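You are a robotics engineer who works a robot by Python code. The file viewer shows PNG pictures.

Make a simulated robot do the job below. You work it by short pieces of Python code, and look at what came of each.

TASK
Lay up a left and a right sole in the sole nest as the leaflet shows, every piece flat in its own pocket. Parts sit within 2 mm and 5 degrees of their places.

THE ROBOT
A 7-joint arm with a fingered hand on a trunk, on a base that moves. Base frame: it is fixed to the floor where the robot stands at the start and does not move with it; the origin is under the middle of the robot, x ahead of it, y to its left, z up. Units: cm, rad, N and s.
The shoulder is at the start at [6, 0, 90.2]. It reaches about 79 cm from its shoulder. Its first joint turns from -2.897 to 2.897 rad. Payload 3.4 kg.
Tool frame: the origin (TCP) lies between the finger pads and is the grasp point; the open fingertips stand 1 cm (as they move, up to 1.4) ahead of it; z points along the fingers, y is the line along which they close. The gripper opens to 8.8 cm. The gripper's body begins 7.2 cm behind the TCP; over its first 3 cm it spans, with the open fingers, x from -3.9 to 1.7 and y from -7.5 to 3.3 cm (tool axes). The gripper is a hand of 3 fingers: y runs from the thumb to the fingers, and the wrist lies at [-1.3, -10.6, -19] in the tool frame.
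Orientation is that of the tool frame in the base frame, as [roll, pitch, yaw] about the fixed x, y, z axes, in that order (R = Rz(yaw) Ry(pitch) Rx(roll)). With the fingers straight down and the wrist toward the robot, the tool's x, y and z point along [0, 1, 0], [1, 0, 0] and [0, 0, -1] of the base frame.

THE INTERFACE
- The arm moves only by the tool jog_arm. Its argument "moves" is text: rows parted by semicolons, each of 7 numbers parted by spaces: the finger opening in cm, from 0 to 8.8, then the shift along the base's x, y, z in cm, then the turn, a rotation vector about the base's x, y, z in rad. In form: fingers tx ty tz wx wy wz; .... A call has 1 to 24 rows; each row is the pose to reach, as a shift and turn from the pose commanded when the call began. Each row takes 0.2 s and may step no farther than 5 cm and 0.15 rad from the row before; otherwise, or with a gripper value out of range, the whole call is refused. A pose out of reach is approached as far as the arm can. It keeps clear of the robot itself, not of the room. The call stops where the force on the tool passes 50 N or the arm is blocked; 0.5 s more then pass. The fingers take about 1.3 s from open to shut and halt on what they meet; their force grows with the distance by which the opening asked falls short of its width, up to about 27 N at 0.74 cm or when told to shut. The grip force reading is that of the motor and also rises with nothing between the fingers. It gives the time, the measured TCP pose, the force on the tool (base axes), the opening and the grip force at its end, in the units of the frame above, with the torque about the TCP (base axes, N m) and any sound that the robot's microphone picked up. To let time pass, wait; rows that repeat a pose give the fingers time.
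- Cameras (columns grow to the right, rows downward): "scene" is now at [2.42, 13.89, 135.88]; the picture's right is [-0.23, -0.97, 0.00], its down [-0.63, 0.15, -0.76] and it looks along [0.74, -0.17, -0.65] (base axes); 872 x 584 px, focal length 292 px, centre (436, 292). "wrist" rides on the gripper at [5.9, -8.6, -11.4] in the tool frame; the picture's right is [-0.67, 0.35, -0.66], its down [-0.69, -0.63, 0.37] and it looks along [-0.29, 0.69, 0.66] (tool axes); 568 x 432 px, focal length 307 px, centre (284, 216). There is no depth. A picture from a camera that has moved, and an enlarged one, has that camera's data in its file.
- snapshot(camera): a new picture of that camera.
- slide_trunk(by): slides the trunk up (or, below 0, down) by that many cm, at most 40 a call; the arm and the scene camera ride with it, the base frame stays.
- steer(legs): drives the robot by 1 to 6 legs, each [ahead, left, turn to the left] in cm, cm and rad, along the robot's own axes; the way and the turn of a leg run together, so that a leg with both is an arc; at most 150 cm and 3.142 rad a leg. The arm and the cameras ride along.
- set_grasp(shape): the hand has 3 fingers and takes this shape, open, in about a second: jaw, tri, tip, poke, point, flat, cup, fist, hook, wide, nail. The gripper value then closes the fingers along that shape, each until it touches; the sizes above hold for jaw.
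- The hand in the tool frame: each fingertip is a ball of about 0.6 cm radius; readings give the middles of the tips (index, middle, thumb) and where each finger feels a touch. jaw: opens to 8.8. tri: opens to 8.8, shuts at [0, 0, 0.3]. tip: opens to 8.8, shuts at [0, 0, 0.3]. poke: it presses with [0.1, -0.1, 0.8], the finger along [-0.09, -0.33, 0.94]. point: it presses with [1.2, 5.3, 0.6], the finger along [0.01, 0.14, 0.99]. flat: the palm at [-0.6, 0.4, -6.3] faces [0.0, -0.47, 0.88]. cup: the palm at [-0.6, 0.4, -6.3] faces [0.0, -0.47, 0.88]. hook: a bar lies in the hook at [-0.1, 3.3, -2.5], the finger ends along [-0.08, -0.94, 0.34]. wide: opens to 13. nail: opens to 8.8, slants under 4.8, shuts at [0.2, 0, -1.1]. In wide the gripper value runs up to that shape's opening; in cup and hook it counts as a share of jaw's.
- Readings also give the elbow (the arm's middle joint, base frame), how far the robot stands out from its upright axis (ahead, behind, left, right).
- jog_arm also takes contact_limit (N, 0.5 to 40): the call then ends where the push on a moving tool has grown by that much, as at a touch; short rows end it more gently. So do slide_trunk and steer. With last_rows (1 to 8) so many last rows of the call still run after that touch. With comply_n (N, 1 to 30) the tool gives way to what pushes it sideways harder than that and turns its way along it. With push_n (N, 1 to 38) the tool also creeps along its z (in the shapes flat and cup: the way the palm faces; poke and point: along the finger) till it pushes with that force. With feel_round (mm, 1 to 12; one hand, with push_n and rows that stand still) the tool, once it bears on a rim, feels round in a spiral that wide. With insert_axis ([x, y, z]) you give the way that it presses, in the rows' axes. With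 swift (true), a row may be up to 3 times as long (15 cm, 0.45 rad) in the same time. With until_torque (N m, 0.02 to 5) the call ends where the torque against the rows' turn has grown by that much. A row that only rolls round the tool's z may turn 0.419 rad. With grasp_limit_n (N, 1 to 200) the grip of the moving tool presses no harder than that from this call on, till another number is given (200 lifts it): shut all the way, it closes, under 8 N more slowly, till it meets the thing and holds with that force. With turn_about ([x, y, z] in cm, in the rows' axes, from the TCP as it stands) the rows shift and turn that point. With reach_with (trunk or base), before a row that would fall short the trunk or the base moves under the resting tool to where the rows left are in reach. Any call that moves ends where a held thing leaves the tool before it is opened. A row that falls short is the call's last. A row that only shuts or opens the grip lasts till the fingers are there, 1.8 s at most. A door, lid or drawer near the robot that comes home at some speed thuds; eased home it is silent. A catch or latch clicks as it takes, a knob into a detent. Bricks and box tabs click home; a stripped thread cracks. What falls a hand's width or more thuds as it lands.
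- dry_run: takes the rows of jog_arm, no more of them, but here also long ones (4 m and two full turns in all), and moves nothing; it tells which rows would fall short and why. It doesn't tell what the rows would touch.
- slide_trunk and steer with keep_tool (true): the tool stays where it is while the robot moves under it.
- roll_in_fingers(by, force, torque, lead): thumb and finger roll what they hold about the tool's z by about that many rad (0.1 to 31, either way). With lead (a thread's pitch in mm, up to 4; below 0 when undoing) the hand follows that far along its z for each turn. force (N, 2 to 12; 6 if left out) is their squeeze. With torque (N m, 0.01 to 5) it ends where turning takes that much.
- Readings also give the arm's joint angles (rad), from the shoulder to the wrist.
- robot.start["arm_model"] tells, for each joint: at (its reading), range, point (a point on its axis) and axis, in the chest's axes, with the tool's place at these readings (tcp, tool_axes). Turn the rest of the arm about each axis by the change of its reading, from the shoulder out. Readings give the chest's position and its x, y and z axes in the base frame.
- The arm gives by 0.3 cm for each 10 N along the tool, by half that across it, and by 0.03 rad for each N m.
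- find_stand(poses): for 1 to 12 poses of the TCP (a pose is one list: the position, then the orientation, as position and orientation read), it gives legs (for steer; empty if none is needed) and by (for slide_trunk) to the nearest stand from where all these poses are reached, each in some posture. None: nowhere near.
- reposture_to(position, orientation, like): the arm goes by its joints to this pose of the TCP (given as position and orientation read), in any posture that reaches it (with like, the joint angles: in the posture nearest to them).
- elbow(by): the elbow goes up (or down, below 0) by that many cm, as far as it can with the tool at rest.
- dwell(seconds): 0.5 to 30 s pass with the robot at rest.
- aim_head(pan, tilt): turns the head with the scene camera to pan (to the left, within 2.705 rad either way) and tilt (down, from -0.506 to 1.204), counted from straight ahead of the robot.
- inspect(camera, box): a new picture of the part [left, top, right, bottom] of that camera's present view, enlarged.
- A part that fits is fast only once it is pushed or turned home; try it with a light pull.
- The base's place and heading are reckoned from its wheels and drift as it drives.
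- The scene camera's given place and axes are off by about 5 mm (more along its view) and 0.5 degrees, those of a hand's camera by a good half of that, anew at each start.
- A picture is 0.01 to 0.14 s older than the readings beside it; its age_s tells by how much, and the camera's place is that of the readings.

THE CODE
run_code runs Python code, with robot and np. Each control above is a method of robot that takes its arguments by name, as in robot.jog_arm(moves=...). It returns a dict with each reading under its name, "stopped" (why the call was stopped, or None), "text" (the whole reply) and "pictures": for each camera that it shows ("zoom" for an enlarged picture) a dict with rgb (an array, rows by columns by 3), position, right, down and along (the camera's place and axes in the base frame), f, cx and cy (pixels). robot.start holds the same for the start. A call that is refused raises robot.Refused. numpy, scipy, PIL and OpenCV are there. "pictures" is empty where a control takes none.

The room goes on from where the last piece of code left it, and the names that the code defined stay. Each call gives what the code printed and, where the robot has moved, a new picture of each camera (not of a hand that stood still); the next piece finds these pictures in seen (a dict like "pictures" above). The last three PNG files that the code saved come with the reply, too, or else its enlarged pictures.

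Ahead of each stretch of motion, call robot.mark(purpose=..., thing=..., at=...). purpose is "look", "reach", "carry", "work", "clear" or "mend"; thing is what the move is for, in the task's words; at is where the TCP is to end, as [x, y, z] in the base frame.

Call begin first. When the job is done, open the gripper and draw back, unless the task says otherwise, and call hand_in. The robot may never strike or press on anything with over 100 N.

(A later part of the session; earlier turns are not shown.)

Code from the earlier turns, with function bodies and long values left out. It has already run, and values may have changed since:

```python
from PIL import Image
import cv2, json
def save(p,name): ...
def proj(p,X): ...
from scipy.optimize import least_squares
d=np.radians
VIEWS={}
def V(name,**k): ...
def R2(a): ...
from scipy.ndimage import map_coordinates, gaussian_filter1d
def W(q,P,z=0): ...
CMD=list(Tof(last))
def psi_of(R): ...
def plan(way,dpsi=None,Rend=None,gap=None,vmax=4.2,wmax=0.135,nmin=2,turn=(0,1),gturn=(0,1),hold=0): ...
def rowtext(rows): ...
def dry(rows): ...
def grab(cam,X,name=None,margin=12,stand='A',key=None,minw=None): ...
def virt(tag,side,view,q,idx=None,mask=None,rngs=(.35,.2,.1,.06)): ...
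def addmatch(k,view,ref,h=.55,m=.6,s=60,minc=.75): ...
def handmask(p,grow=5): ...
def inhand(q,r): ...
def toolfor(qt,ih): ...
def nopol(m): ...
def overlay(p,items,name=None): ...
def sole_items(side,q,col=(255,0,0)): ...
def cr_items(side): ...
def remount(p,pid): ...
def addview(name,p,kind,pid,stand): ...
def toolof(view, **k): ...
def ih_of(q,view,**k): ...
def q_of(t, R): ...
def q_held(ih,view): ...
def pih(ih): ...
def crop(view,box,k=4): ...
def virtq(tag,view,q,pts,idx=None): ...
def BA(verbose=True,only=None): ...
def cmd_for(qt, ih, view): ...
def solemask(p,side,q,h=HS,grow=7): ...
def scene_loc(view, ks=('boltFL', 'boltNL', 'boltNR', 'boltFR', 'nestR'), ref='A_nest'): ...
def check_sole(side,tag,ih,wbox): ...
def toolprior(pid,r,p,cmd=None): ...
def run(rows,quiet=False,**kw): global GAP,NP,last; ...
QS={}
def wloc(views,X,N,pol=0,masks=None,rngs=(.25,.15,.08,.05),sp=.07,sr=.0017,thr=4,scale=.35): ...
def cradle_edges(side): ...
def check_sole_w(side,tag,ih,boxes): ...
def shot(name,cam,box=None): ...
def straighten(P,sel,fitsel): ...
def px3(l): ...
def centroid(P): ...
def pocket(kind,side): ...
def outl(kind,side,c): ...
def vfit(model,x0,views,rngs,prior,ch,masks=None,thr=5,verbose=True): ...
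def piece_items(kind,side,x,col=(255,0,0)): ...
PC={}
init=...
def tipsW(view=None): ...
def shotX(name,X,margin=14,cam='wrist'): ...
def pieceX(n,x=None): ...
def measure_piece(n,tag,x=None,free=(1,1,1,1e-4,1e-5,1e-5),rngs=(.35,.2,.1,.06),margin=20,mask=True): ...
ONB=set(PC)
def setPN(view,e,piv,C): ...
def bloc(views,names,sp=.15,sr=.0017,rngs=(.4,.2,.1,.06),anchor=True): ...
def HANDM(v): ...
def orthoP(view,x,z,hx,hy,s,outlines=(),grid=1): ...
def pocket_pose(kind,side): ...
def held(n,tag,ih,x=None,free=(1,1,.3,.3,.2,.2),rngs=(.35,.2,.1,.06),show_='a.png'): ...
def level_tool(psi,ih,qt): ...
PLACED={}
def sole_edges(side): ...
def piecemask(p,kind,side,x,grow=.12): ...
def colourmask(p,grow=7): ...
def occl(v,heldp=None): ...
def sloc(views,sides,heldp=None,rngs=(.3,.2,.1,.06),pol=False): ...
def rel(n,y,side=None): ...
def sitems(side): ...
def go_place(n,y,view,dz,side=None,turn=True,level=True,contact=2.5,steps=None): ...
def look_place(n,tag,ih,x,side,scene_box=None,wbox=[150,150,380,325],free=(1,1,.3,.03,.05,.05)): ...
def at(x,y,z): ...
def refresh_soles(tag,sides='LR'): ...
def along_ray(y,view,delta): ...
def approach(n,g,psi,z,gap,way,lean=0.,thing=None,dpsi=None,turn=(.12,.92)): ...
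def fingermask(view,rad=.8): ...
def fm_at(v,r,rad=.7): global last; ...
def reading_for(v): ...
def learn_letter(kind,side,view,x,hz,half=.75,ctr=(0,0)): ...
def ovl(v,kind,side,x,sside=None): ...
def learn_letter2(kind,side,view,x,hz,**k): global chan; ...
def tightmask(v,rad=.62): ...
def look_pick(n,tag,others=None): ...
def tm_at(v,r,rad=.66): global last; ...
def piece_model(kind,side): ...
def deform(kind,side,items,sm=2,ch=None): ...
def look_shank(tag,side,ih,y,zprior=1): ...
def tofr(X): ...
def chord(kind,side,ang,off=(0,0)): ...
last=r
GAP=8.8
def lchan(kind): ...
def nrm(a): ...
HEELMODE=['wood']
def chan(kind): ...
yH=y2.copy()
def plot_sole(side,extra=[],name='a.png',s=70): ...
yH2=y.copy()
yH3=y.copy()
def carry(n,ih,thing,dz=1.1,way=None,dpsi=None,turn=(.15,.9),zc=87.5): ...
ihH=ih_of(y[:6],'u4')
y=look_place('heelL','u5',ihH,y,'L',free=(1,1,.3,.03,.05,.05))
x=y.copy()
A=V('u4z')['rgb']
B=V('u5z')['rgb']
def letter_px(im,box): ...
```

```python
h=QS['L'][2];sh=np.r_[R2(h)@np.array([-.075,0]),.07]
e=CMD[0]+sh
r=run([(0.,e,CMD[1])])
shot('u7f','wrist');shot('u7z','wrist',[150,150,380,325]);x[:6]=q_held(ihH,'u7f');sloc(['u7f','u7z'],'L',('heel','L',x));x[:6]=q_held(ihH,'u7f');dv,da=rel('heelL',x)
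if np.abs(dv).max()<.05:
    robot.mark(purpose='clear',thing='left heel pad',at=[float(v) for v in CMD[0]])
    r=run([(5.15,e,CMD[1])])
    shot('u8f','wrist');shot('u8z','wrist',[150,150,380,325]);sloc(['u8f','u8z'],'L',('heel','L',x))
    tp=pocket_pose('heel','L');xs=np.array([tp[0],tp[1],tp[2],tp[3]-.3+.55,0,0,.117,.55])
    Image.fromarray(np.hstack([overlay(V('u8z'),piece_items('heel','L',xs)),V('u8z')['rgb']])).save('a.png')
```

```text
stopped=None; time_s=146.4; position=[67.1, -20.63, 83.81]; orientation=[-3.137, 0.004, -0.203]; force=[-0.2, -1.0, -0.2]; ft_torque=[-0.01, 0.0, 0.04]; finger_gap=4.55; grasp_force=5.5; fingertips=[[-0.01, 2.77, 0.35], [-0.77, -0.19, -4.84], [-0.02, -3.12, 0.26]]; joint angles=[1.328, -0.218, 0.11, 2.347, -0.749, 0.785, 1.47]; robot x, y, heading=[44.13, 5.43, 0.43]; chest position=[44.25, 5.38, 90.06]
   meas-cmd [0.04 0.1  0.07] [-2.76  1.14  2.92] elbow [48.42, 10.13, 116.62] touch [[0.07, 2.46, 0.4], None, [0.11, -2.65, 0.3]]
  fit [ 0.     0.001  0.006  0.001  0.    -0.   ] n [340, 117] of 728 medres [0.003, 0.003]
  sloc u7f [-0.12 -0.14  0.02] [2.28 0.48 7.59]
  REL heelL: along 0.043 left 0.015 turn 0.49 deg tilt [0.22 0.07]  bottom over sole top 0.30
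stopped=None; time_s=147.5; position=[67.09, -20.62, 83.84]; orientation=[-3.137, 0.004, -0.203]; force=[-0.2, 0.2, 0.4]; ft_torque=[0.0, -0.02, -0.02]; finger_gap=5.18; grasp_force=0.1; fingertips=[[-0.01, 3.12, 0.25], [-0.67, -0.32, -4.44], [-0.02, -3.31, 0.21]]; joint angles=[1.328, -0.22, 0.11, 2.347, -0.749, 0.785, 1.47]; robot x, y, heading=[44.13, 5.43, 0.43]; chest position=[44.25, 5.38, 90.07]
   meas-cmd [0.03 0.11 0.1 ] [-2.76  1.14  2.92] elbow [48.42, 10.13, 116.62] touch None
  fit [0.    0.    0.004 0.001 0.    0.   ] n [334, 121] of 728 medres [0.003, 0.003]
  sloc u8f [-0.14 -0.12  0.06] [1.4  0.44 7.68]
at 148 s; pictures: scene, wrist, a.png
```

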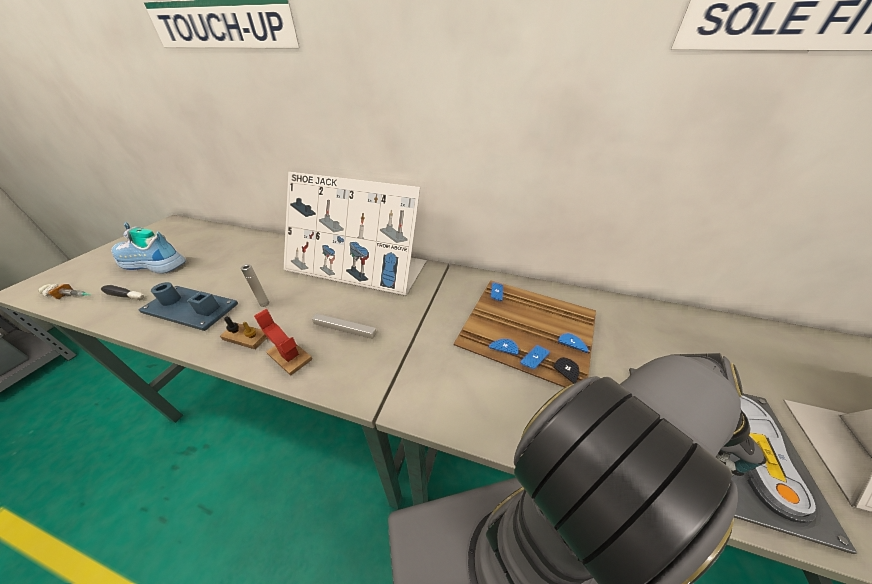

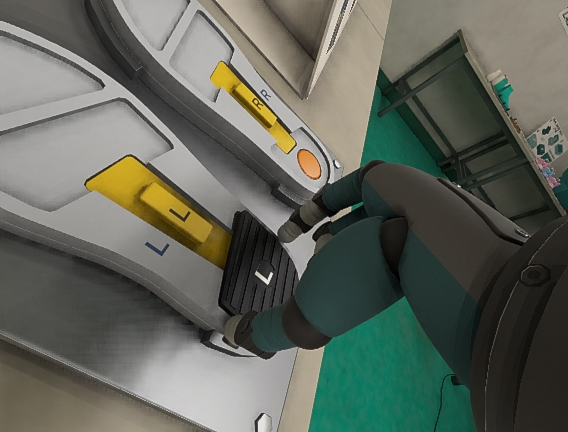

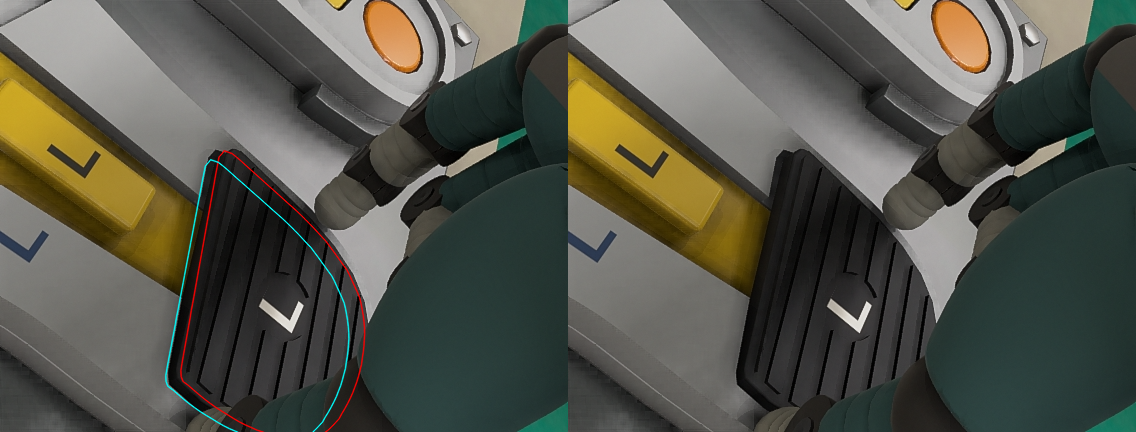

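```python
shot('u8a','wrist',[205,195,300,267]);shot('u8b','wrist',[195,255,290,327])
gam=lambda im,g=.5:np.clip(255*(im/255.)**g,0,255).astype(np.uint8)
Image.fromarray(np.vstack([np.hstack([gam(V('u8a')['rgb']),gam(V('u8b')['rgb'])]),np.hstack([gam(overlay(V('u8a'),piece_items('heel','L',xs)+sitems('L'))),gam(overlay(V('u8b'),piece_items('heel','L',xs)+sitems('L')))])])).save('a.png')
y=vfit(piece_model('heel','L'),xs,[V('u8z')],(.3,.2,.1,.06),[.1,.1,.05,.2,.1,.1,1e-6,1e-6],chan('heel'),masks=[tightmask('u8z',.72)]);rel('heelL',y)
```

```text
vfit [ 66.916 -20.866  -0.086  83.031  -0.043  -0.013   0.117   0.55 ] n [120] of 159 medres [0.005]
  REL heelL: along -0.046 left 0.019 turn -1.26 deg tilt [-2.44 -0.77]  bottom over sole top -0.24
at 148 s; pictures: a.png
```

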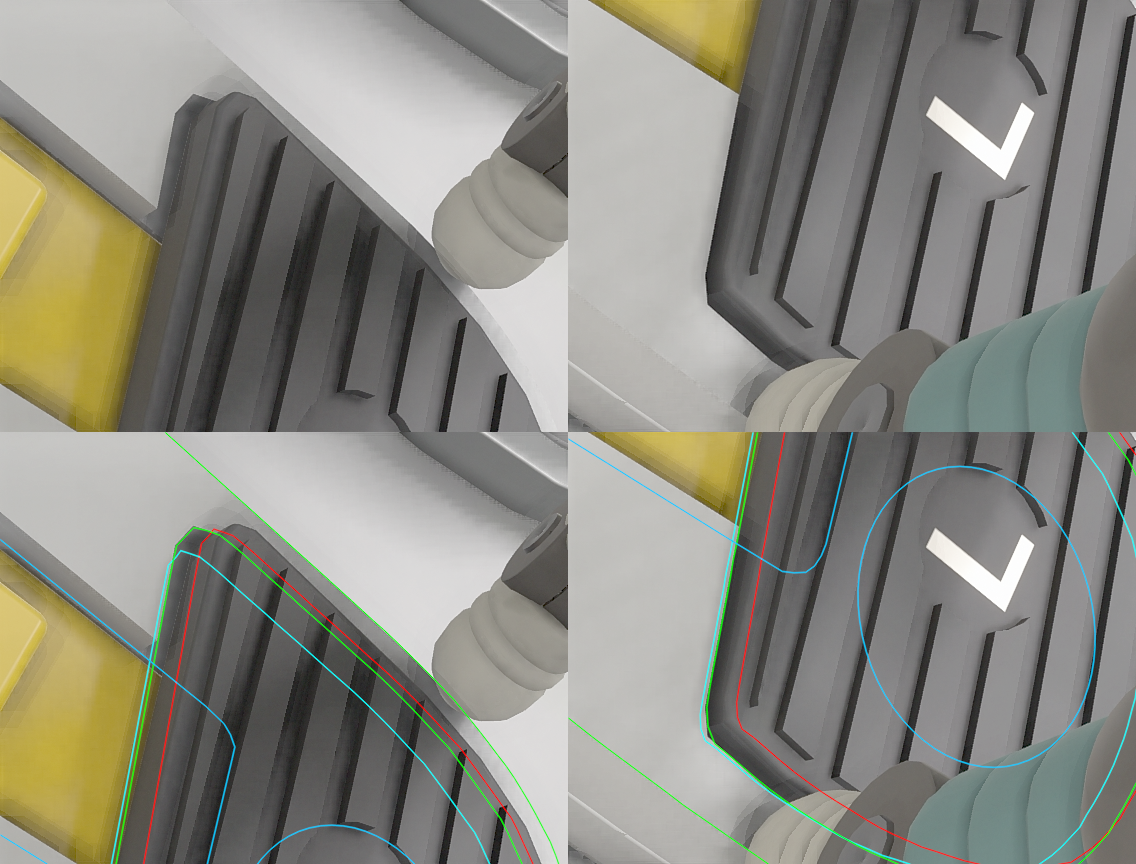

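```python
from scipy.ndimage import gaussian_filter
def inside(P,G):
    c=(P*1000).astype(np.float32);return np.array([cv2.pointPolygonTest(c,(float(g[0]*1000),float(g[1]*1000)),False)>0 for g in G])
def feat(v,s1,s2):
    p=V(v);im=p['rgb'].astype(np.float32);g=np.log(im.mean(2)+8);t=toolof(v)[0] if VIEWS[v]['kind']=='w' else np.array([72,-26,83.]);pxcm=p['f']/np.linalg.norm(p['position']-t)
    a=gaussian_filter(g,max(.6,s1*pxcm))-gaussian_filter(g,s2*pxcm);return a/np.sqrt(gaussian_filter(a*a,4*s2*pxcm)+.03**2)
def dalign(kind,side,ref,xref,views,x0,prior=(1,1,1,1,1,1),hz=.1,inset=.3,scales=((.08,.25),(.04,.15),(.02,.08)),verbose=True):
    P,N=outl(kind,side,inset);gx,gy=np.meshgrid(np.arange(-4,4,.04),np.arange(-4,4,.04));G=np.c_[gx.ravel(),gy.ravel()]
    M=np.zeros(gx.shape,np.uint8);cv2.fillPoly(M,[np.round((P+4)/.04).astype(np.int32)],1);G=G[M.ravel()>0]
    def ok(v,x):
        uv=proj(V(v),W(x[:6],G,hz));h,w=V(v)['rgb'].shape[:2];m=(uv[:,0]>6)&(uv[:,0]<w-6)&(uv[:,1]>6)&(uv[:,1]<h-6);ui=np.clip(uv.astype(int),0,[w-1,h-1])
        if VIEWS[v]['kind']=='w': m&=tightmask(v,.85)[ui[:,1],ui[:,0]]
        return m
    samp=lambda F,v,x,m:(lambda uv:map_coordinates(F,[uv[:,1]-.5,uv[:,0]-.5],order=1,mode='nearest'))(proj(V(v),W(x[:6],G[m],hz)))
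    x=np.array(x0,float);m0=ok(ref,xref);xi=x[:6].copy()
    for s1,s2 in scales:
        F0=feat(ref,s1,s2);D=[]
        for v in views:
            m=m0&ok(v,x);D.append((feat(v,s1,s2),v,m,samp(F0,ref,xref,m)))
        f=lambda z:np.concatenate([samp(F,v,z,m)-a for F,v,m,a in D]+[(z-xi)/np.array(prior)])
        res=least_squares(lambda u:f(xi+u),x[:6]-xi,loss='soft_l1',f_scale=.5,diff_step=None,x_scale=[.1,.1,.03,.1,.03,.03],jac=lambda u:np.array([(f(xi+u+e*h)-f(xi+u-e*h))/(2*h) for e,h in zip(np.eye(6),[.004,.004,.002,.004,.002,.002])]).T);x[:6]=xi+res.x
    cc=[round(float(np.corrcoef(samp(F,v,x,m),a)[0,1]),3) for F,v,m,a in D]
    if verbose: print('  dalign',np.array2string(x[:6],precision=3),'corr',cc,'n',[int(m.sum()) for F,v,m,a in D])
    return x
x7=x.copy()
ya=dalign('heel','L','u7z',x7,['u8z'],y);rel('heelL',ya)
yb=dalign('heel','L','u3',yH3,['u8z'],y);rel('heelL',yb)
yc=dalign('heel','L','u3',yH3,['u7z'],x7);rel('heelL',yc)
yd=dalign('heel','L','u1',yH,['u8z'],y);rel('heelL',yd)
```

```text
dalign [ 66.964 -20.818  -0.103  83.092  -0.036  -0.007] corr [0.968] n [8876]
  REL heelL: along -0.001 left 0.071 turn -2.22 deg tilt [-2.09 -0.41]  bottom over sole top -0.18
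  dalign [ 66.926 -20.855  -0.106  83.031  -0.025  -0.001] corr [0.943] n [9578]
  REL heelL: along -0.037 left 0.031 turn -2.37 deg tilt [-1.43 -0.09]  bottom over sole top -0.24
  dalign [ 66.939 -20.943  -0.057  83.471   0.011   0.011] corr [0.974] n [9646]
  REL heelL: along -0.018 left -0.056 turn 0.45 deg tilt [0.63 0.66]  bottom over sole top 0.20
  dalign [ 66.898 -20.887  -0.097  82.971  -0.038  -0.   ] corr [0.97] n [9374]
  REL heelL: along -0.062 left -0.003 turn -1.87 deg tilt [-2.2  -0.01]  bottom over sole top -0.30
at 148 s; pictures: none, as the robot has not moved
```

```python
e1=dalign('heel','L','u1',yH,['u2'],yH2);print(np.degrees(e1[4:6]),e1[:4]-yH2[:4])
e2=dalign('heel','L','u2',yH2,['u3'],yH3);print(np.degrees(e2[4:6]),e2[:4]-yH3[:4])
shotX('u8c',pieceX('heelL',yd),20)
for v in (['u8z'],['u8c'],['u8a','u8b']):
    yd=dalign('heel','L','u2',yH2,v,y);rel('heelL',yd)
yf=dalign('heel','L','u2',yH2,['u8c'],xs,prior=(1,1,1,1,1e-5,1e-5));rel('heelL',yf)
# where would the pad's lower edge be, against the pocket's outline
def gaps(n,y):
    k,s=init[n][:2];P,N=outl(k,s,y[6]);Xb=W(y[:6],P,-y[7]);tp=pocket_pose(k,s);L=(Xb[:,:2]-tp[:2])@R2(tp[2]);P0,N0=outl(k,s,0)
    o=((L-P0)*N0).sum(1)
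    for i in range(0,len(P),max(1,len(P)//20)): print('   ',P0[i].round(1),'over edge %.2f'%o[i],'height over sole top %.2f'%(Xb[i,2]-tp[3]))
gaps('heelL',yd)
Image.fromarray(gam(V('u8c')['rgb'])).resize((1136,864),Image.LANCZOS).save('a.png')
```

```text
dalign [88.596 18.409 -0.084 81.492 -0.004  0.005] corr [0.97] n [9840]
[-0.22  0.27] [-0.08 -0.13  0.   -0.17]
  dalign [88.72  18.652 -0.097 81.732 -0.002 -0.013] corr [0.938] n [10403]
[-0.12 -0.73] [0.03 0.07 0.01 0.07]
  dalign [ 66.951 -20.782  -0.1    83.102  -0.037  -0.001] corr [0.959] n [9557]
  REL heelL: along -0.017 left 0.105 turn -2.04 deg tilt [-2.14 -0.05]  bottom over sole top -0.17
  dalign [ 66.953 -20.782  -0.1    83.103  -0.037  -0.001] corr [0.964] n [9500]
  REL heelL: along -0.015 left 0.106 turn -2.04 deg tilt [-2.13 -0.05]  bottom over sole top -0.17
  dalign [ 66.934 -20.805  -0.097  83.064  -0.041   0.008] corr [0.877, 0.966] n [4080, 6492]
  REL heelL: along -0.032 left 0.082 turn -1.86 deg tilt [-2.34  0.46]  bottom over sole top -0.21
  dalign [ 66.978 -20.753  -0.122  83.145  -0.     -0.   ] corr [0.954] n [9494]
  REL heelL: along 0.008 left 0.136 turn -3.33 deg tilt [-0. -0.]  bottom over sole top -0.13
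    [2. 1.] over edge -0.12 height over sole top -0.25
    [1.8 1.9] over edge -0.09 height over sole top -0.29
    [1.4 2.7] over edge -0.09 height over sole top -0.32
    [0.5 2.8] over edge -0.08 height over sole top -0.32
    [-0.4  2.7] over edge -0.06 height over sole top -0.31
    [-1.3  2.5] over edge -0.04 height over sole top -0.30
    [-2.1  2.1] over edge -0.05 height over sole top -0.28
    [-2.5  1.3] over edge -0.08 height over sole top -0.25
    [-2.7  0.4] over edge -0.09 height over sole top -0.21
    [-2.6 -0.5] over edge -0.10 height over sole top -0.18
    [-2.3 -1.3] over edge -0.13 height over sole top -0.14
    [-1.6 -2. ] over edge -0.16 height over sole top -0.12
    [-0.8 -2.3] over edge -0.17 height over sole top -0.11
    [ 0.1 -2.5] over edge -0.16 height over sole top -0.11
    [ 1.  -2.6] over edge -0.14 height over sole top -0.11
    [ 1.9 -2.6] over edge -0.11 height over sole top -0.11
    [ 2.8 -2.5] over edge -0.19 height over sole top -0.11
    [ 2.7 -1.6] over edge -0.21 height over sole top -0.15
    [ 2.5 -0.8] over edge -0.18 height over sole top -0.18
    [2.2 0.1] over edge -0.15 height over sole top -0.22
at 148 s; pictures: a.png
```

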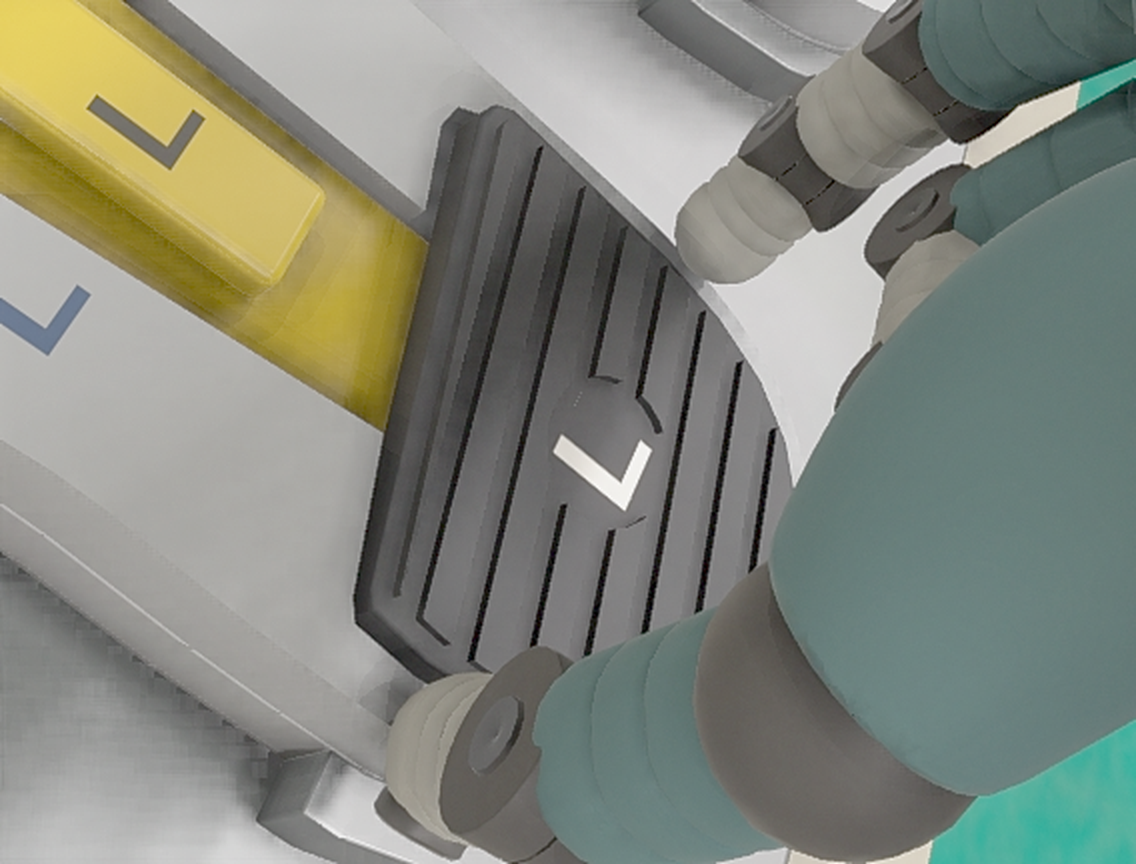

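```python
robot.mark(purpose='work',thing='left heel pad',at=[67.5,-20.8,84.2])
p0=CMD[0].copy();R0=CMD[1].copy();f=np.r_[R2(QS['L'][2])@np.array([.6,-.15]),0]
rows=[(5.2,p0+[0,0,.6],R0),(4.6,p0+f*.5+[0,0,1.1],R0),(3.4,p0+f+[0,0,1.2],R0),(2.6,p0+f+[0,0,1.1],R0),(2.6,p0+f+[0,0,1.0],R0)]
r=run(rows)
rows=[(2.6,p0+f+[0,0,z],R0) for z in (.8,.6,.45,.3,.15,0.)]
r=run(rows,contact_limit=4)
def look_seat(n,tag,ref,xref,x0=None):
    k,s=init[n][:2];tp=pocket_pose(k,s);xs=np.array([tp[0],tp[1],tp[2],tp[3]-.3+xref[7],0,0,xref[6],xref[7]])
    shot(tag+'f','wrist');shot(tag+'z','wrist',[150,150,380,325]);sloc([tag+'f',tag+'z'],s,(k,s,xs));shotX(tag+'c',pieceX(n,xs),20)
    y=dalign(k,s,ref,xref,[tag+'c'],xs if x0 is None else x0,scales=((.12,.35),(.08,.25),(.04,.15),(.02,.08)));rel(n,y)
    Image.fromarray(np.hstack([overlay(V(tag+'c'),piece_items(k,s,xs)),gam(V(tag+'c')['rgb'],.7)])).save('a.png');return y
y=look_seat('heelL','u9','u2',yH2,yd)
```

```text
stopped=None; time_s=149.2; position=[67.67, -20.79, 84.77]; orientation=[-3.137, 0.004, -0.203]; force=[-0.1, -0.3, 0.5]; ft_torque=[0.0, 0.0, 0.0]; finger_gap=2.62; grasp_force=0.0; fingertips=[[-0.02, 1.78, 0.34], [-0.63, -0.32, -3.95], [-0.01, -1.79, 0.2]]; joint angles=[1.318, -0.215, 0.112, 2.307, -0.728, 0.817, 1.447]; robot x, y, heading=[44.13, 5.43, 0.43]; chest position=[44.25, 5.38, 90.07]
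   meas-cmd [0.02 0.12 0.03] [-2.76  1.14  2.92] elbow [48.6, 9.61, 116.44] touch None
STOPPED stopped in row 6: the force on the tool changed by as much as was asked; the commanded pose now lies on the row's line, as far along as the tool got
stopped=stopped in row 6: the force on the tool changed by as much as was asked; the commanded pose now lies on the row's line, as far along as the tool got; time_s=151.0; position=[67.59, -20.88, 84.05]; orientation=[-3.139, 0.004, -0.203]; force=[-0.7, 0.1, 0.8]; ft_torque=[-0.05, 0.01, 0.0]; finger_gap=2.84; grasp_force=0.0; fingertips=[[0.14, 1.89, 0.3], [-0.63, -0.32, -3.95], [0.03, -2.03, 0.26]]; joint angles=[1.318, -0.206, 0.113, 2.32, -0.744, 0.803, 1.47]; robot x, y, heading=[44.13, 5.43, 0.43]; chest position=[44.24, 5.38, 90.06]
touch [[0.37, 2.1, 1.05], None, None]
  fit [0.001 0.    0.005 0.001 0.    0.   ] n [373, 114] of 728 medres [0.004, 0.003]
  sloc u9f [-0.12 -0.12  0.1 ] [1.39 0.81 6.63]
  dalign [ 66.993 -20.781  -0.09   83.039   0.     -0.001] corr [0.928] n [5227]
  REL heelL: along 0.026 left 0.110 turn -1.48 deg tilt [ 0.02 -0.04]  bottom over sole top -0.23
at 151 s; pictures: scene, wrist, a.png
```

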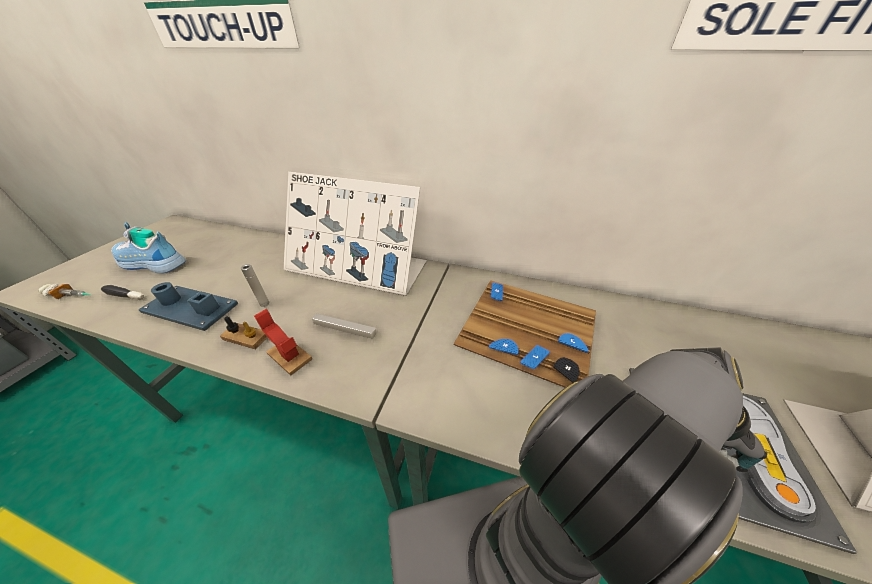

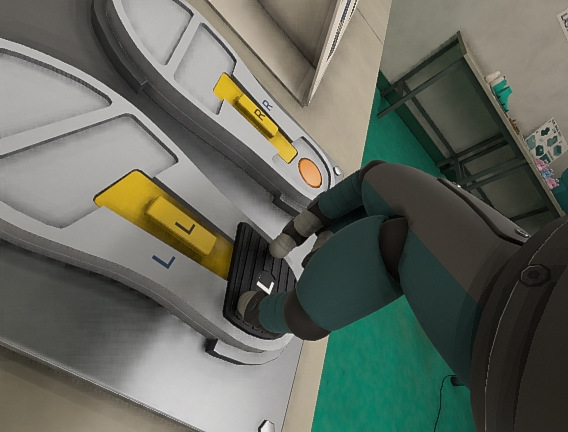

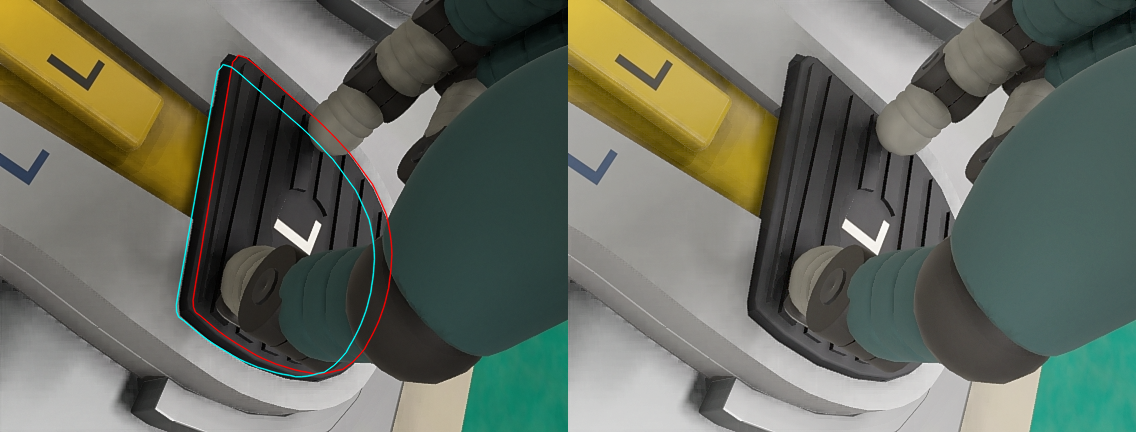

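```python
tp=pocket_pose('heel','L');PLACED['heel','L']=np.array([tp[0],tp[1],y[2],tp[3]+.25,0,0,.117,.55])
print(chord('heel','R',d(-78)),PC['heelR'],ONB)
PC['heelR'][6:8]=[.117,.55]
HEELMODE[0]='wood'
psi=PC['heelR'][2]+d(-78);print(np.degrees(psi))
r=approach('heelR',(0.05,-0.2),psi,84.0,5.9,[[71,-16,88.5],[79,-7,88]],thing='right heel pad',dpsi=psi-psi_of(CMD[1]),turn=(.08,.95))
if r and not r['stopped']: y=look_pick('heelR','v1')
```

```text
(array([ 0.04, -0.2 ]), np.float64(5.077009315762442), np.float64(-9.6), np.float64(-0.4)) [83.24 -1.92  2.67 81.66  0.    0.    0.08  0.52] {'toeR', 'heelL', 'heelR', 'foreR', 'foreL', 'toeL'}
75.0778634055595
rows 33
DRY every row is in reach
fingertips at the last pose, as now bent (base frame): [[83.6, 0.2, 83.9], [83.9, -2.2, 88.1], [82.8, -3.6, 83.9]]
stopped=None; time_s=158.6; position=[83.09, -1.71, 84.21]; orientation=[3.137, 0.0, 2.881]; force=[0.3, 0.7, 0.4]; ft_torque=[0.0, -0.01, 0.02]; finger_gap=5.59; grasp_force=0.0; fingertips=[[0.04, 3.51, 0.37], [-0.63, -0.32, -3.95], [0.01, -3.6, 0.17]]; joint angles=[-1.063, -0.634, -1.766, 1.847, 0.031, 1.189, -1.632]; robot x, y, heading=[44.13, 5.43, 0.43]; chest position=[44.2, 5.37, 90.31]
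   meas-cmd [-0.19  0.01  0.21] [ 4.44 -1.18 -0.15] elbow [52.0, -8.36, 110.7] touch None
  vfit [83.173 -1.972  2.666 81.66   0.     0.     0.117  0.55 ] n [94] of 120 medres [0.009]
  piece minus known [-0.06 -0.05] -0.32 tool [83.26 -1.73 84.09] cmd [83.28 -1.72 84.  ]
at 159 s; pictures: scene, wrist, a.png
```

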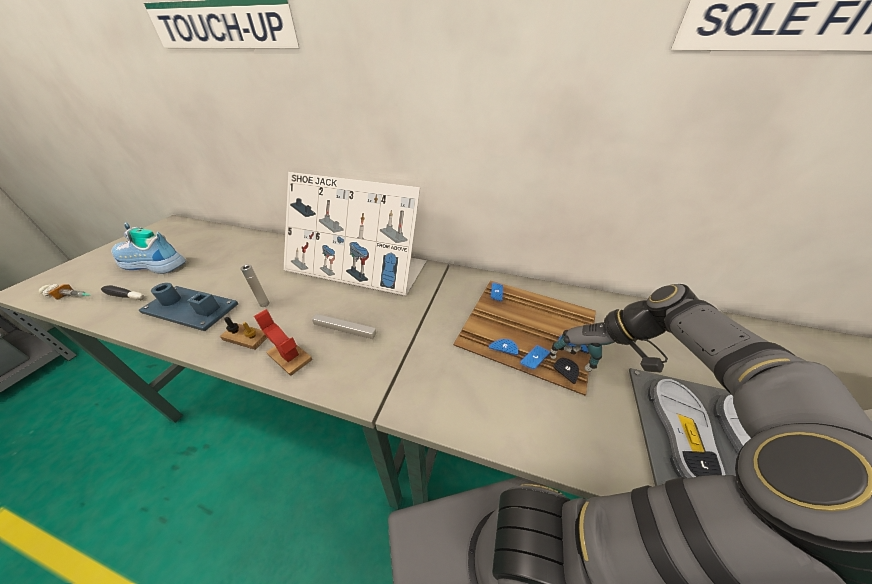

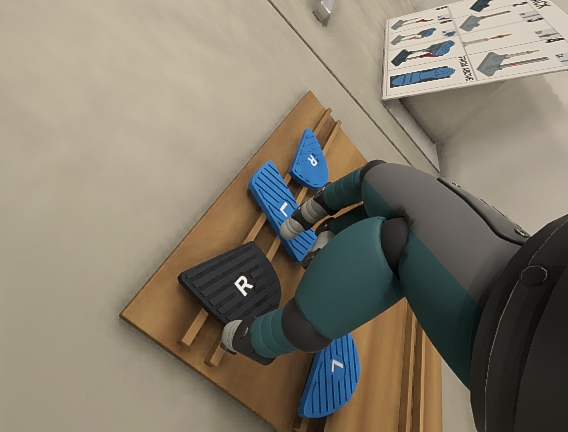

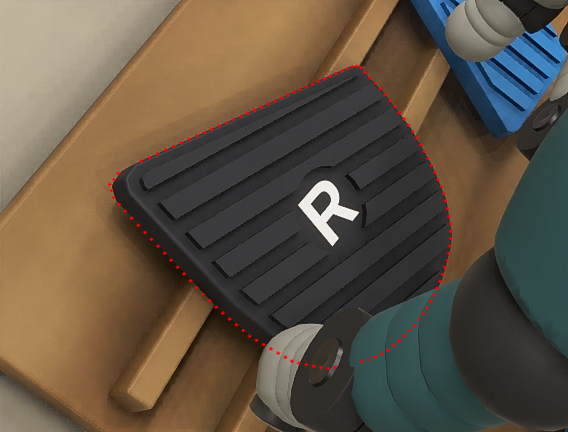

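```python
yR1=y.copy()
def descend(n,y,g,gap,tag,z=81.92,thing=None,lim=3):
    k,s=init[n][:2];c=W(y[:6],np.array([g]))[0];ft=np.array(last['fingertips']);mid=(ft[0]+ft[2])/2;mid[2]=0
    e=np.r_[c[:2],z]-CMD[1]@mid*[1,1,0];p0=CMD[0].copy();print('  target',e,'from',p0)
    robot.mark(purpose='reach',thing=thing,at=[float(v) for v in e])
    rows=[(gap,np.r_[(p0+(e-p0)*f)[:2],zz],CMD[1]) for f,zz in ((.7,(p0[2]+z)/2+.25),(1,z+.55),(1,z+.18),(1,z))]
    r=run(rows,contact_limit=lim)
    shot(tag+'f','wrist');shotX(tag,pieceX(n,y),20)
    y=vfit(piece_model(k,s),y,[V(tag)],(.35,.2,.1,.06),[1,1,1,1e-6,1e-6,1e-6,1e-6,1e-6],chan(k),masks=[tightmask(tag,.72)])
    ih=ih_of(y[:6],tag);pih(ih);t,R=toolof(tag);print('  chord centre in tool',R.T@(W(y[:6],np.array([g]))[0]-t),'tips mid',mid);save(dict(rgb=ovl(tag,k,s,y)),'a.png');return y
yR2=descend('heelR',yR1,(0.1,-0.2),5.9,'v2',thing='right heel pad')
```

```text
target [83.21 -1.71 81.92] from [83.26 -1.73 84.09]
stopped=None; time_s=160.1; position=[83.13, -1.68, 82.03]; orientation=[3.137, 0.0, 2.881]; force=[0.0, 0.4, -0.5]; ft_torque=[0.01, 0.01, 0.01]; finger_gap=5.59; grasp_force=0.0; fingertips=[[0.04, 3.51, 0.37], [-0.63, -0.32, -3.95], [0.01, -3.6, 0.17]]; joint angles=[-1.086, -0.667, -1.805, 1.881, 0.003, 1.134, -1.644]; robot x, y, heading=[44.13, 5.43, 0.43]; chest position=[44.2, 5.36, 90.31]
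   meas-cmd [-0.08  0.03  0.11] [ 4.44 -1.18 -0.15] elbow [51.99, -9.06, 110.16] touch None
  vfit [83.215 -1.939  2.667 81.66   0.     0.     0.117  0.55 ] n [75] of 120 medres [0.004]
  in hand [-0.06 -0.23  0.29] [-179.72   -0.04   12.23]
  chord centre in tool [-0.   -0.02  0.3 ] tips mid [ 0.03 -0.05  0.  ]
at 160 s; pictures: scene, wrist, a.png
```

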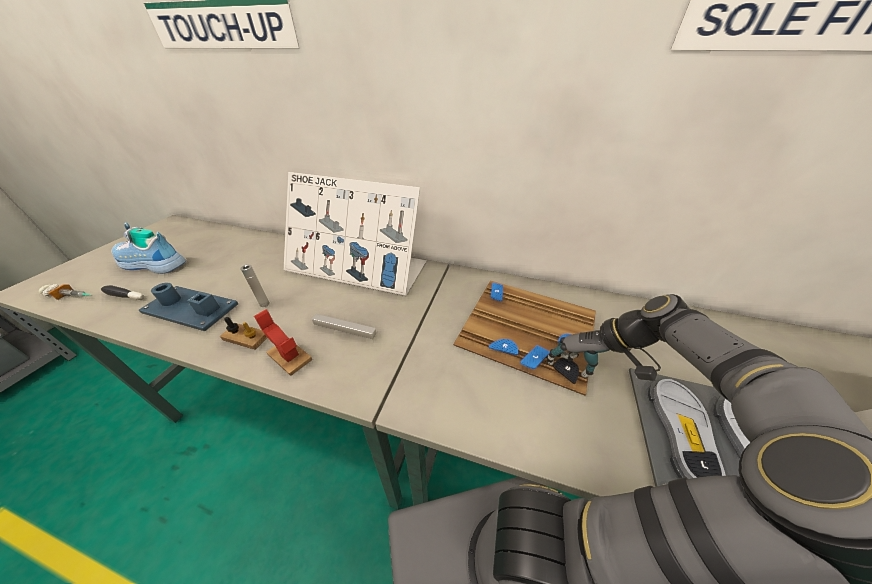

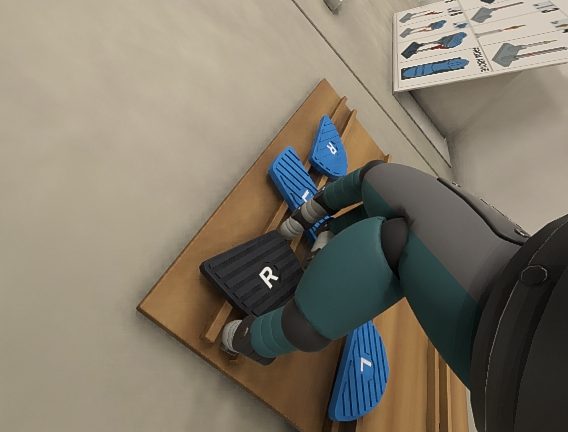

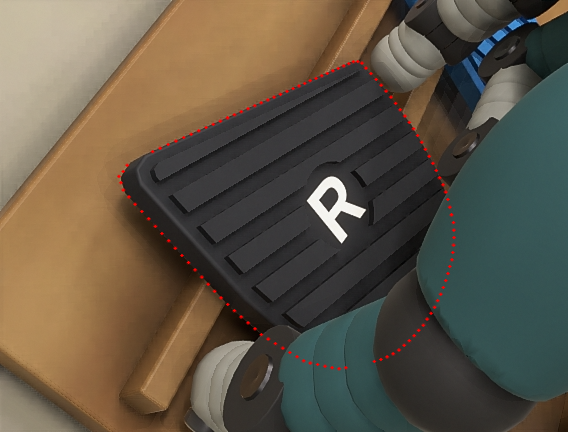

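```python
def grip(n,y,ref,tag,dz=.05,gap=None):
    k,s=init[n][:2];e=CMD[0]-[0,0,dz]
    r=run([((gap or GAP)-.3,e,CMD[1]),(0.,e,CMD[1])],grasp_limit_n=5)
    shot(tag+'f','wrist');shotX(tag,pieceX(n,y),20)
    y1=vfit(piece_model(k,s),y,[V(tag)],(.35,.2,.1,.06),[1,1,1,1e-6,.05,.05,1e-6,1e-6],chan(k),masks=[tightmask(tag,.72)]);pih(ih_of(y1[:6],tag))
    y2=dalign(k,s,ref,y,[tag],y1);pih(ih_of(y2[:6],tag));save(dict(rgb=ovl(tag,k,s,y2)),'a.png');return y1,y2
y1,y2=grip('heelR',yR2,'v2','v3')
```

```text
stopped=None; time_s=161.6; position=[83.1, -1.72, 82.03]; orientation=[3.137, 0.0, 2.881]; force=[0.0, -0.3, 1.0]; ft_torque=[0.02, -0.03, -0.01]; finger_gap=4.73; grasp_force=5.0; fingertips=[[-0.01, 2.86, 0.3], [-0.73, -0.28, -4.5], [0.03, -3.08, 0.3]]; joint angles=[-1.084, -0.667, -1.805, 1.881, 0.002, 1.134, -1.644]; robot x, y, heading=[44.13, 5.43, 0.43]; chest position=[44.2, 5.36, 90.31]
   meas-cmd [-0.11 -0.01  0.16] [ 4.44 -1.18 -0.15] elbow [51.99, -9.06, 110.16] touch [[0.14, 2.44, 0.3], None, [-0.02, -2.67, 0.29]]
  vfit [83.098 -2.068  2.689 81.66  -0.012  0.001  0.117  0.55 ] n [68] of 120 medres [0.005]
  in hand [ 0.01 -0.37  0.26] [-179.04   -0.26   10.95]
  dalign [83.108 -2.065  2.686 81.647 -0.009 -0.009] corr [0.935] n [9456]
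  in hand [ 0.   -0.36  0.28] [-179.49   -0.73   11.1 ]
at 162 s; pictures: scene, wrist, a.png
```

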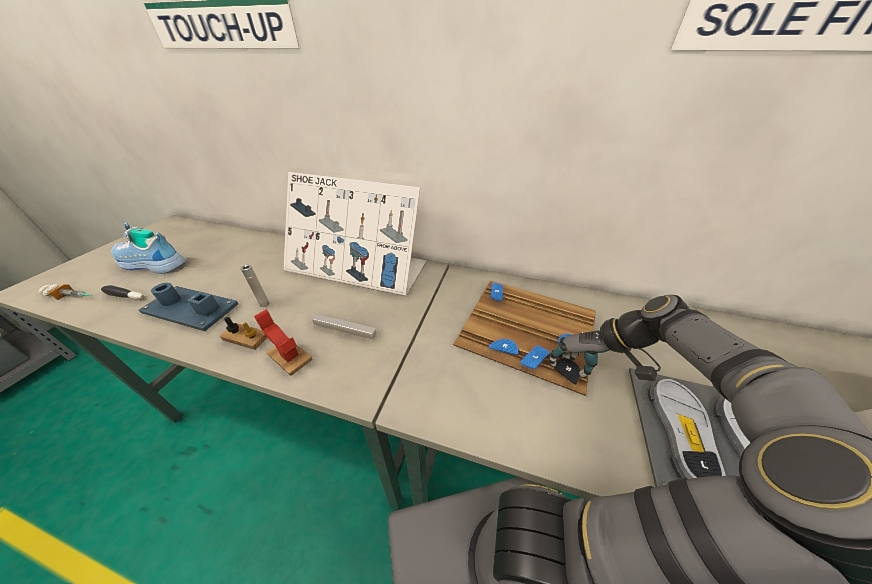

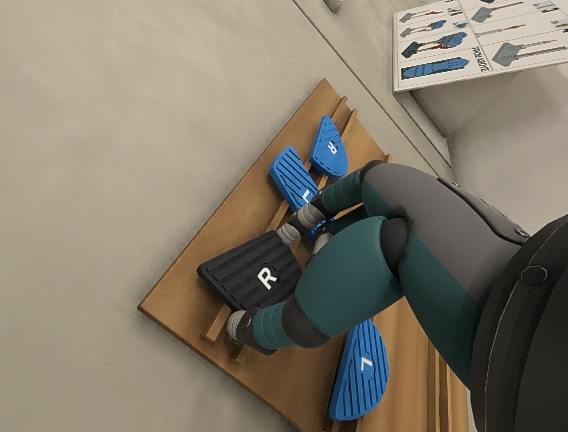

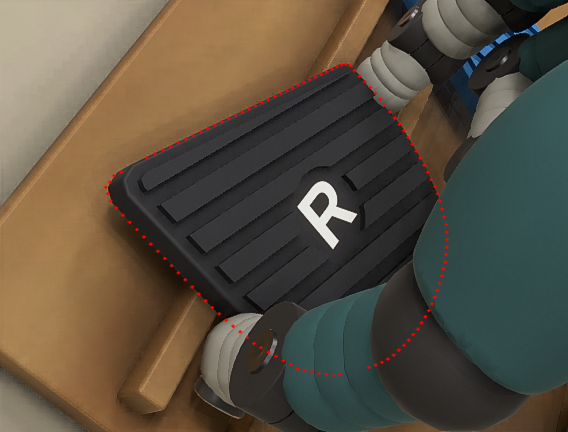

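```python
yR3=y2.copy();ihR=ih_of(yR3[:6],'v3')
tp=pocket_pose('heel','R');dpsi=tp[2]-yR3[2];print(np.degrees(dpsi))
r=carry('heelR',ihR,'right heel pad',dz=1.1,dpsi=dpsi,turn=(.1,.92),way=[[76,-17,88]])
HEELMODE[0]='white'
def look_hold(n,tag,ih,ref,xref,wbox=[150,150,380,325],pic=True):
    k,s=init[n][:2];shot(tag+'f','wrist');shot(tag+'z','wrist',wbox);x=xref.copy();x[:6]=q_held(ih,tag+'f')
    sloc([tag+'f',tag+'z'],s,(k,s,x));x[:6]=q_held(ih,tag+'f');shotX(tag,pieceX(n,x),20);rel(n,x)
    y=dalign(k,s,ref,xref,[tag],x,scales=((.06,.2),(.03,.12),(.02,.08)));rel(n,y);pih(ih_of(y[:6],tag))
    if pic: Image.fromarray(np.hstack([overlay(V(tag),piece_items(k,s,y)+sitems(s)),gam(V(tag+'z')['rgb'],.8)])).save('a.png')
    return x,y
if r and not r['stopped']: x,y=look_hold('heelR','v4',ihR,'v3',yR3)
```

```text
-161.40785321246204
rows 33
DRY every row is in reach
fingertips at the last pose, as now bent (base frame): [[66.1, -35.0, 84.4], [65.2, -31.8, 89.2], [65.7, -29.0, 84.4]]
stopped=None; time_s=169.4; position=[65.75, -32.08, 84.68]; orientation=[3.131, -0.013, 0.067]; force=[-0.1, -0.5, 0.0]; ft_torque=[-0.02, 0.02, -0.01]; finger_gap=4.71; grasp_force=4.9; fingertips=[[-0.01, 2.81, 0.23], [-0.75, -0.17, -4.84], [0.09, -3.08, 0.3]]; joint angles=[0.894, 0.024, -0.668, 2.075, -0.463, 0.466, 0.733]; robot x, y, heading=[44.13, 5.43, 0.43]; chest position=[44.13, 5.43, 90.13]
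   meas-cmd [-0.16  0.03  0.03] [ 0.76 -2.25  3.86] elbow [51.73, 4.39, 116.09] touch [[0.12, 2.52, 0.25], None, [0.09, -2.65, 0.24]]
  fit [-0.002  0.001  0.005  0.001  0.     0.   ] n [449, 103] of 728 medres [0.003, 0.002]
  sloc v4f [-0.17 -0.09  0.15] [1.2  0.23 1.44]
  REL heelR: along -0.170 left -0.115 turn 0.28 deg tilt [ 0.11 -0.16]  bottom over sole top 1.24
  dalign [ 65.744 -31.884  -0.151  84.451   0.003   0.011] corr [0.779] n [9587]
  REL heelR: along -0.129 left -0.147 turn -1.17 deg tilt [0.18 0.62]  bottom over sole top 1.18
  in hand [ 0.04 -0.32  0.34] [-179.55   -1.52   12.55]
at 169 s; pictures: scene, wrist, a.png
```

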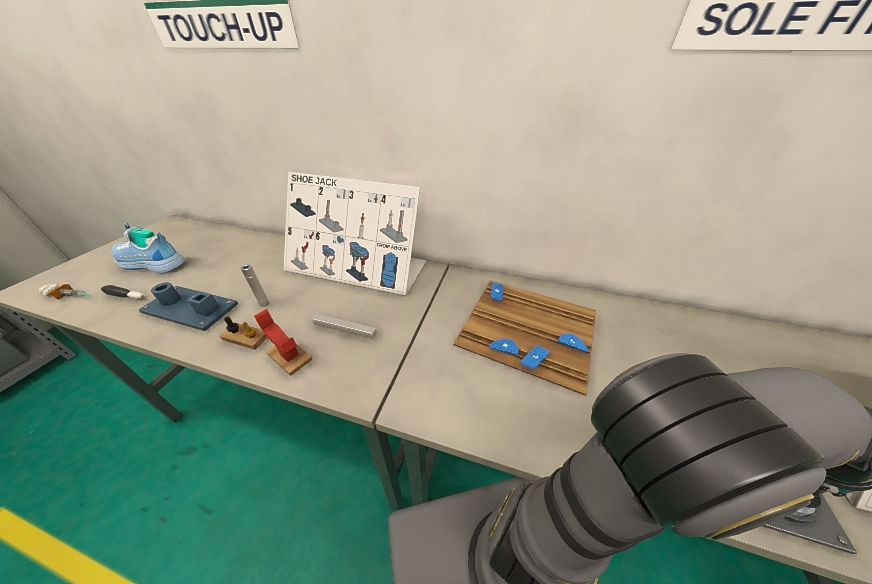

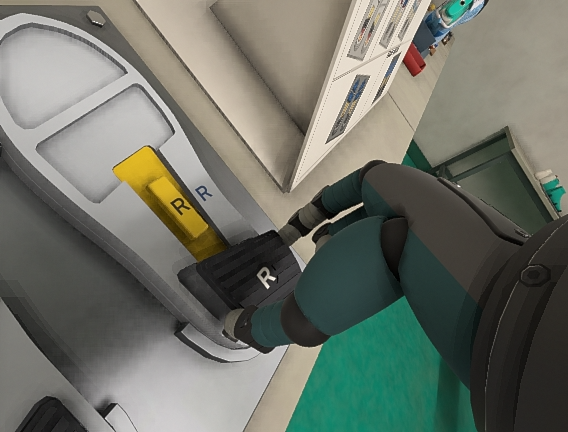

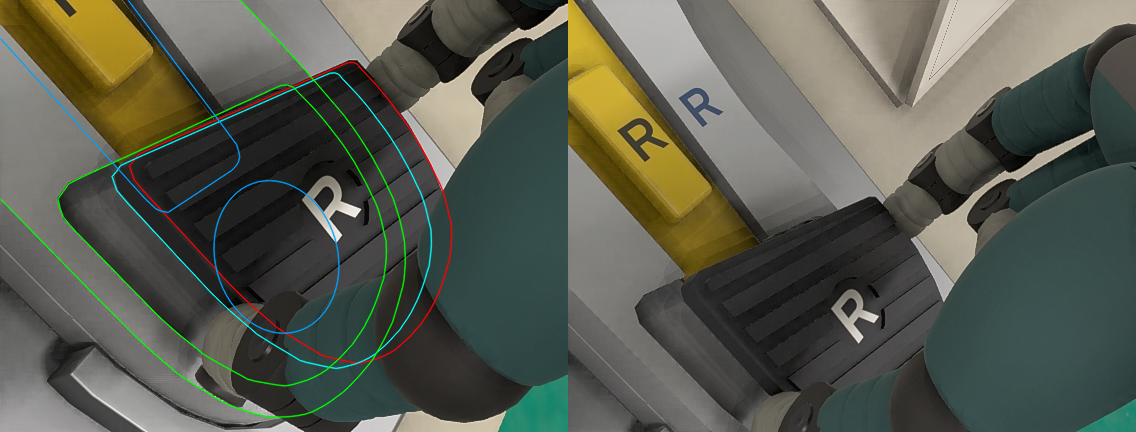

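```python
learn_letter2('heel','R','v3',yR3,0.1,half=.85)
yv=vfit(piece_model('heel','R'),x,[V('v4')],(.2,.1,.06),[1,1,.3,.03,.05,.05,1e-6,1e-6],chan('heel'),masks=[tightmask('v4',.72)]);rel('heelR',yv);pih(ih_of(yv[:6],'v4'))
def sameview(a,b):
    # picture a resampled into the frame of picture b, both fixed to the hand
    pa,pb=V(a),V(b);Ra=toolof(a)[1];Rb=toolof(b)[1];h,w=pb['rgb'].shape[:2];u,v=np.meshgrid(np.arange(w)+.5,np.arange(h)+.5)
    D=np.array(pb['along'])+((u-pb['cx'])/pb['f'])[...,None]*np.array(pb['right'])+((v-pb['cy'])/pb['f'])[...,None]*np.array(pb['down'])
    D=D.reshape(-1,3)@Rb@Ra.T;uv=proj(pa,np.array(pa['position'])+D*10).reshape(h,w,2).astype(np.float32);return cv2.remap(pa['rgb'],uv[...,0]-.5,uv[...,1]-.5,cv2.INTER_CUBIC)
A=gam(sameview('v3','v4'));B=gam(V('v4')['rgb']);M=np.dstack([A[...,1],B[...,1],B[...,1]])
Image.fromarray(np.vstack([np.hstack([A,B]),np.hstack([M,gam(ovl('v4','heel','R',yv))])])).save('a.png')
```

```text
letter heel R 47 [-0.48 -0.38] [0.46 0.47]
  vfit [ 65.777 -31.835  -0.149  84.519  -0.009  -0.024   0.117   0.55 ] n [114] of 167 medres [0.003]
  REL heelR: along -0.102 left -0.094 turn -1.07 deg tilt [-0.53 -1.38]  bottom over sole top 1.25
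  in hand [ 0.07 -0.37  0.27] [-179.95    0.56   12.46]
at 169 s; pictures: a.png
```

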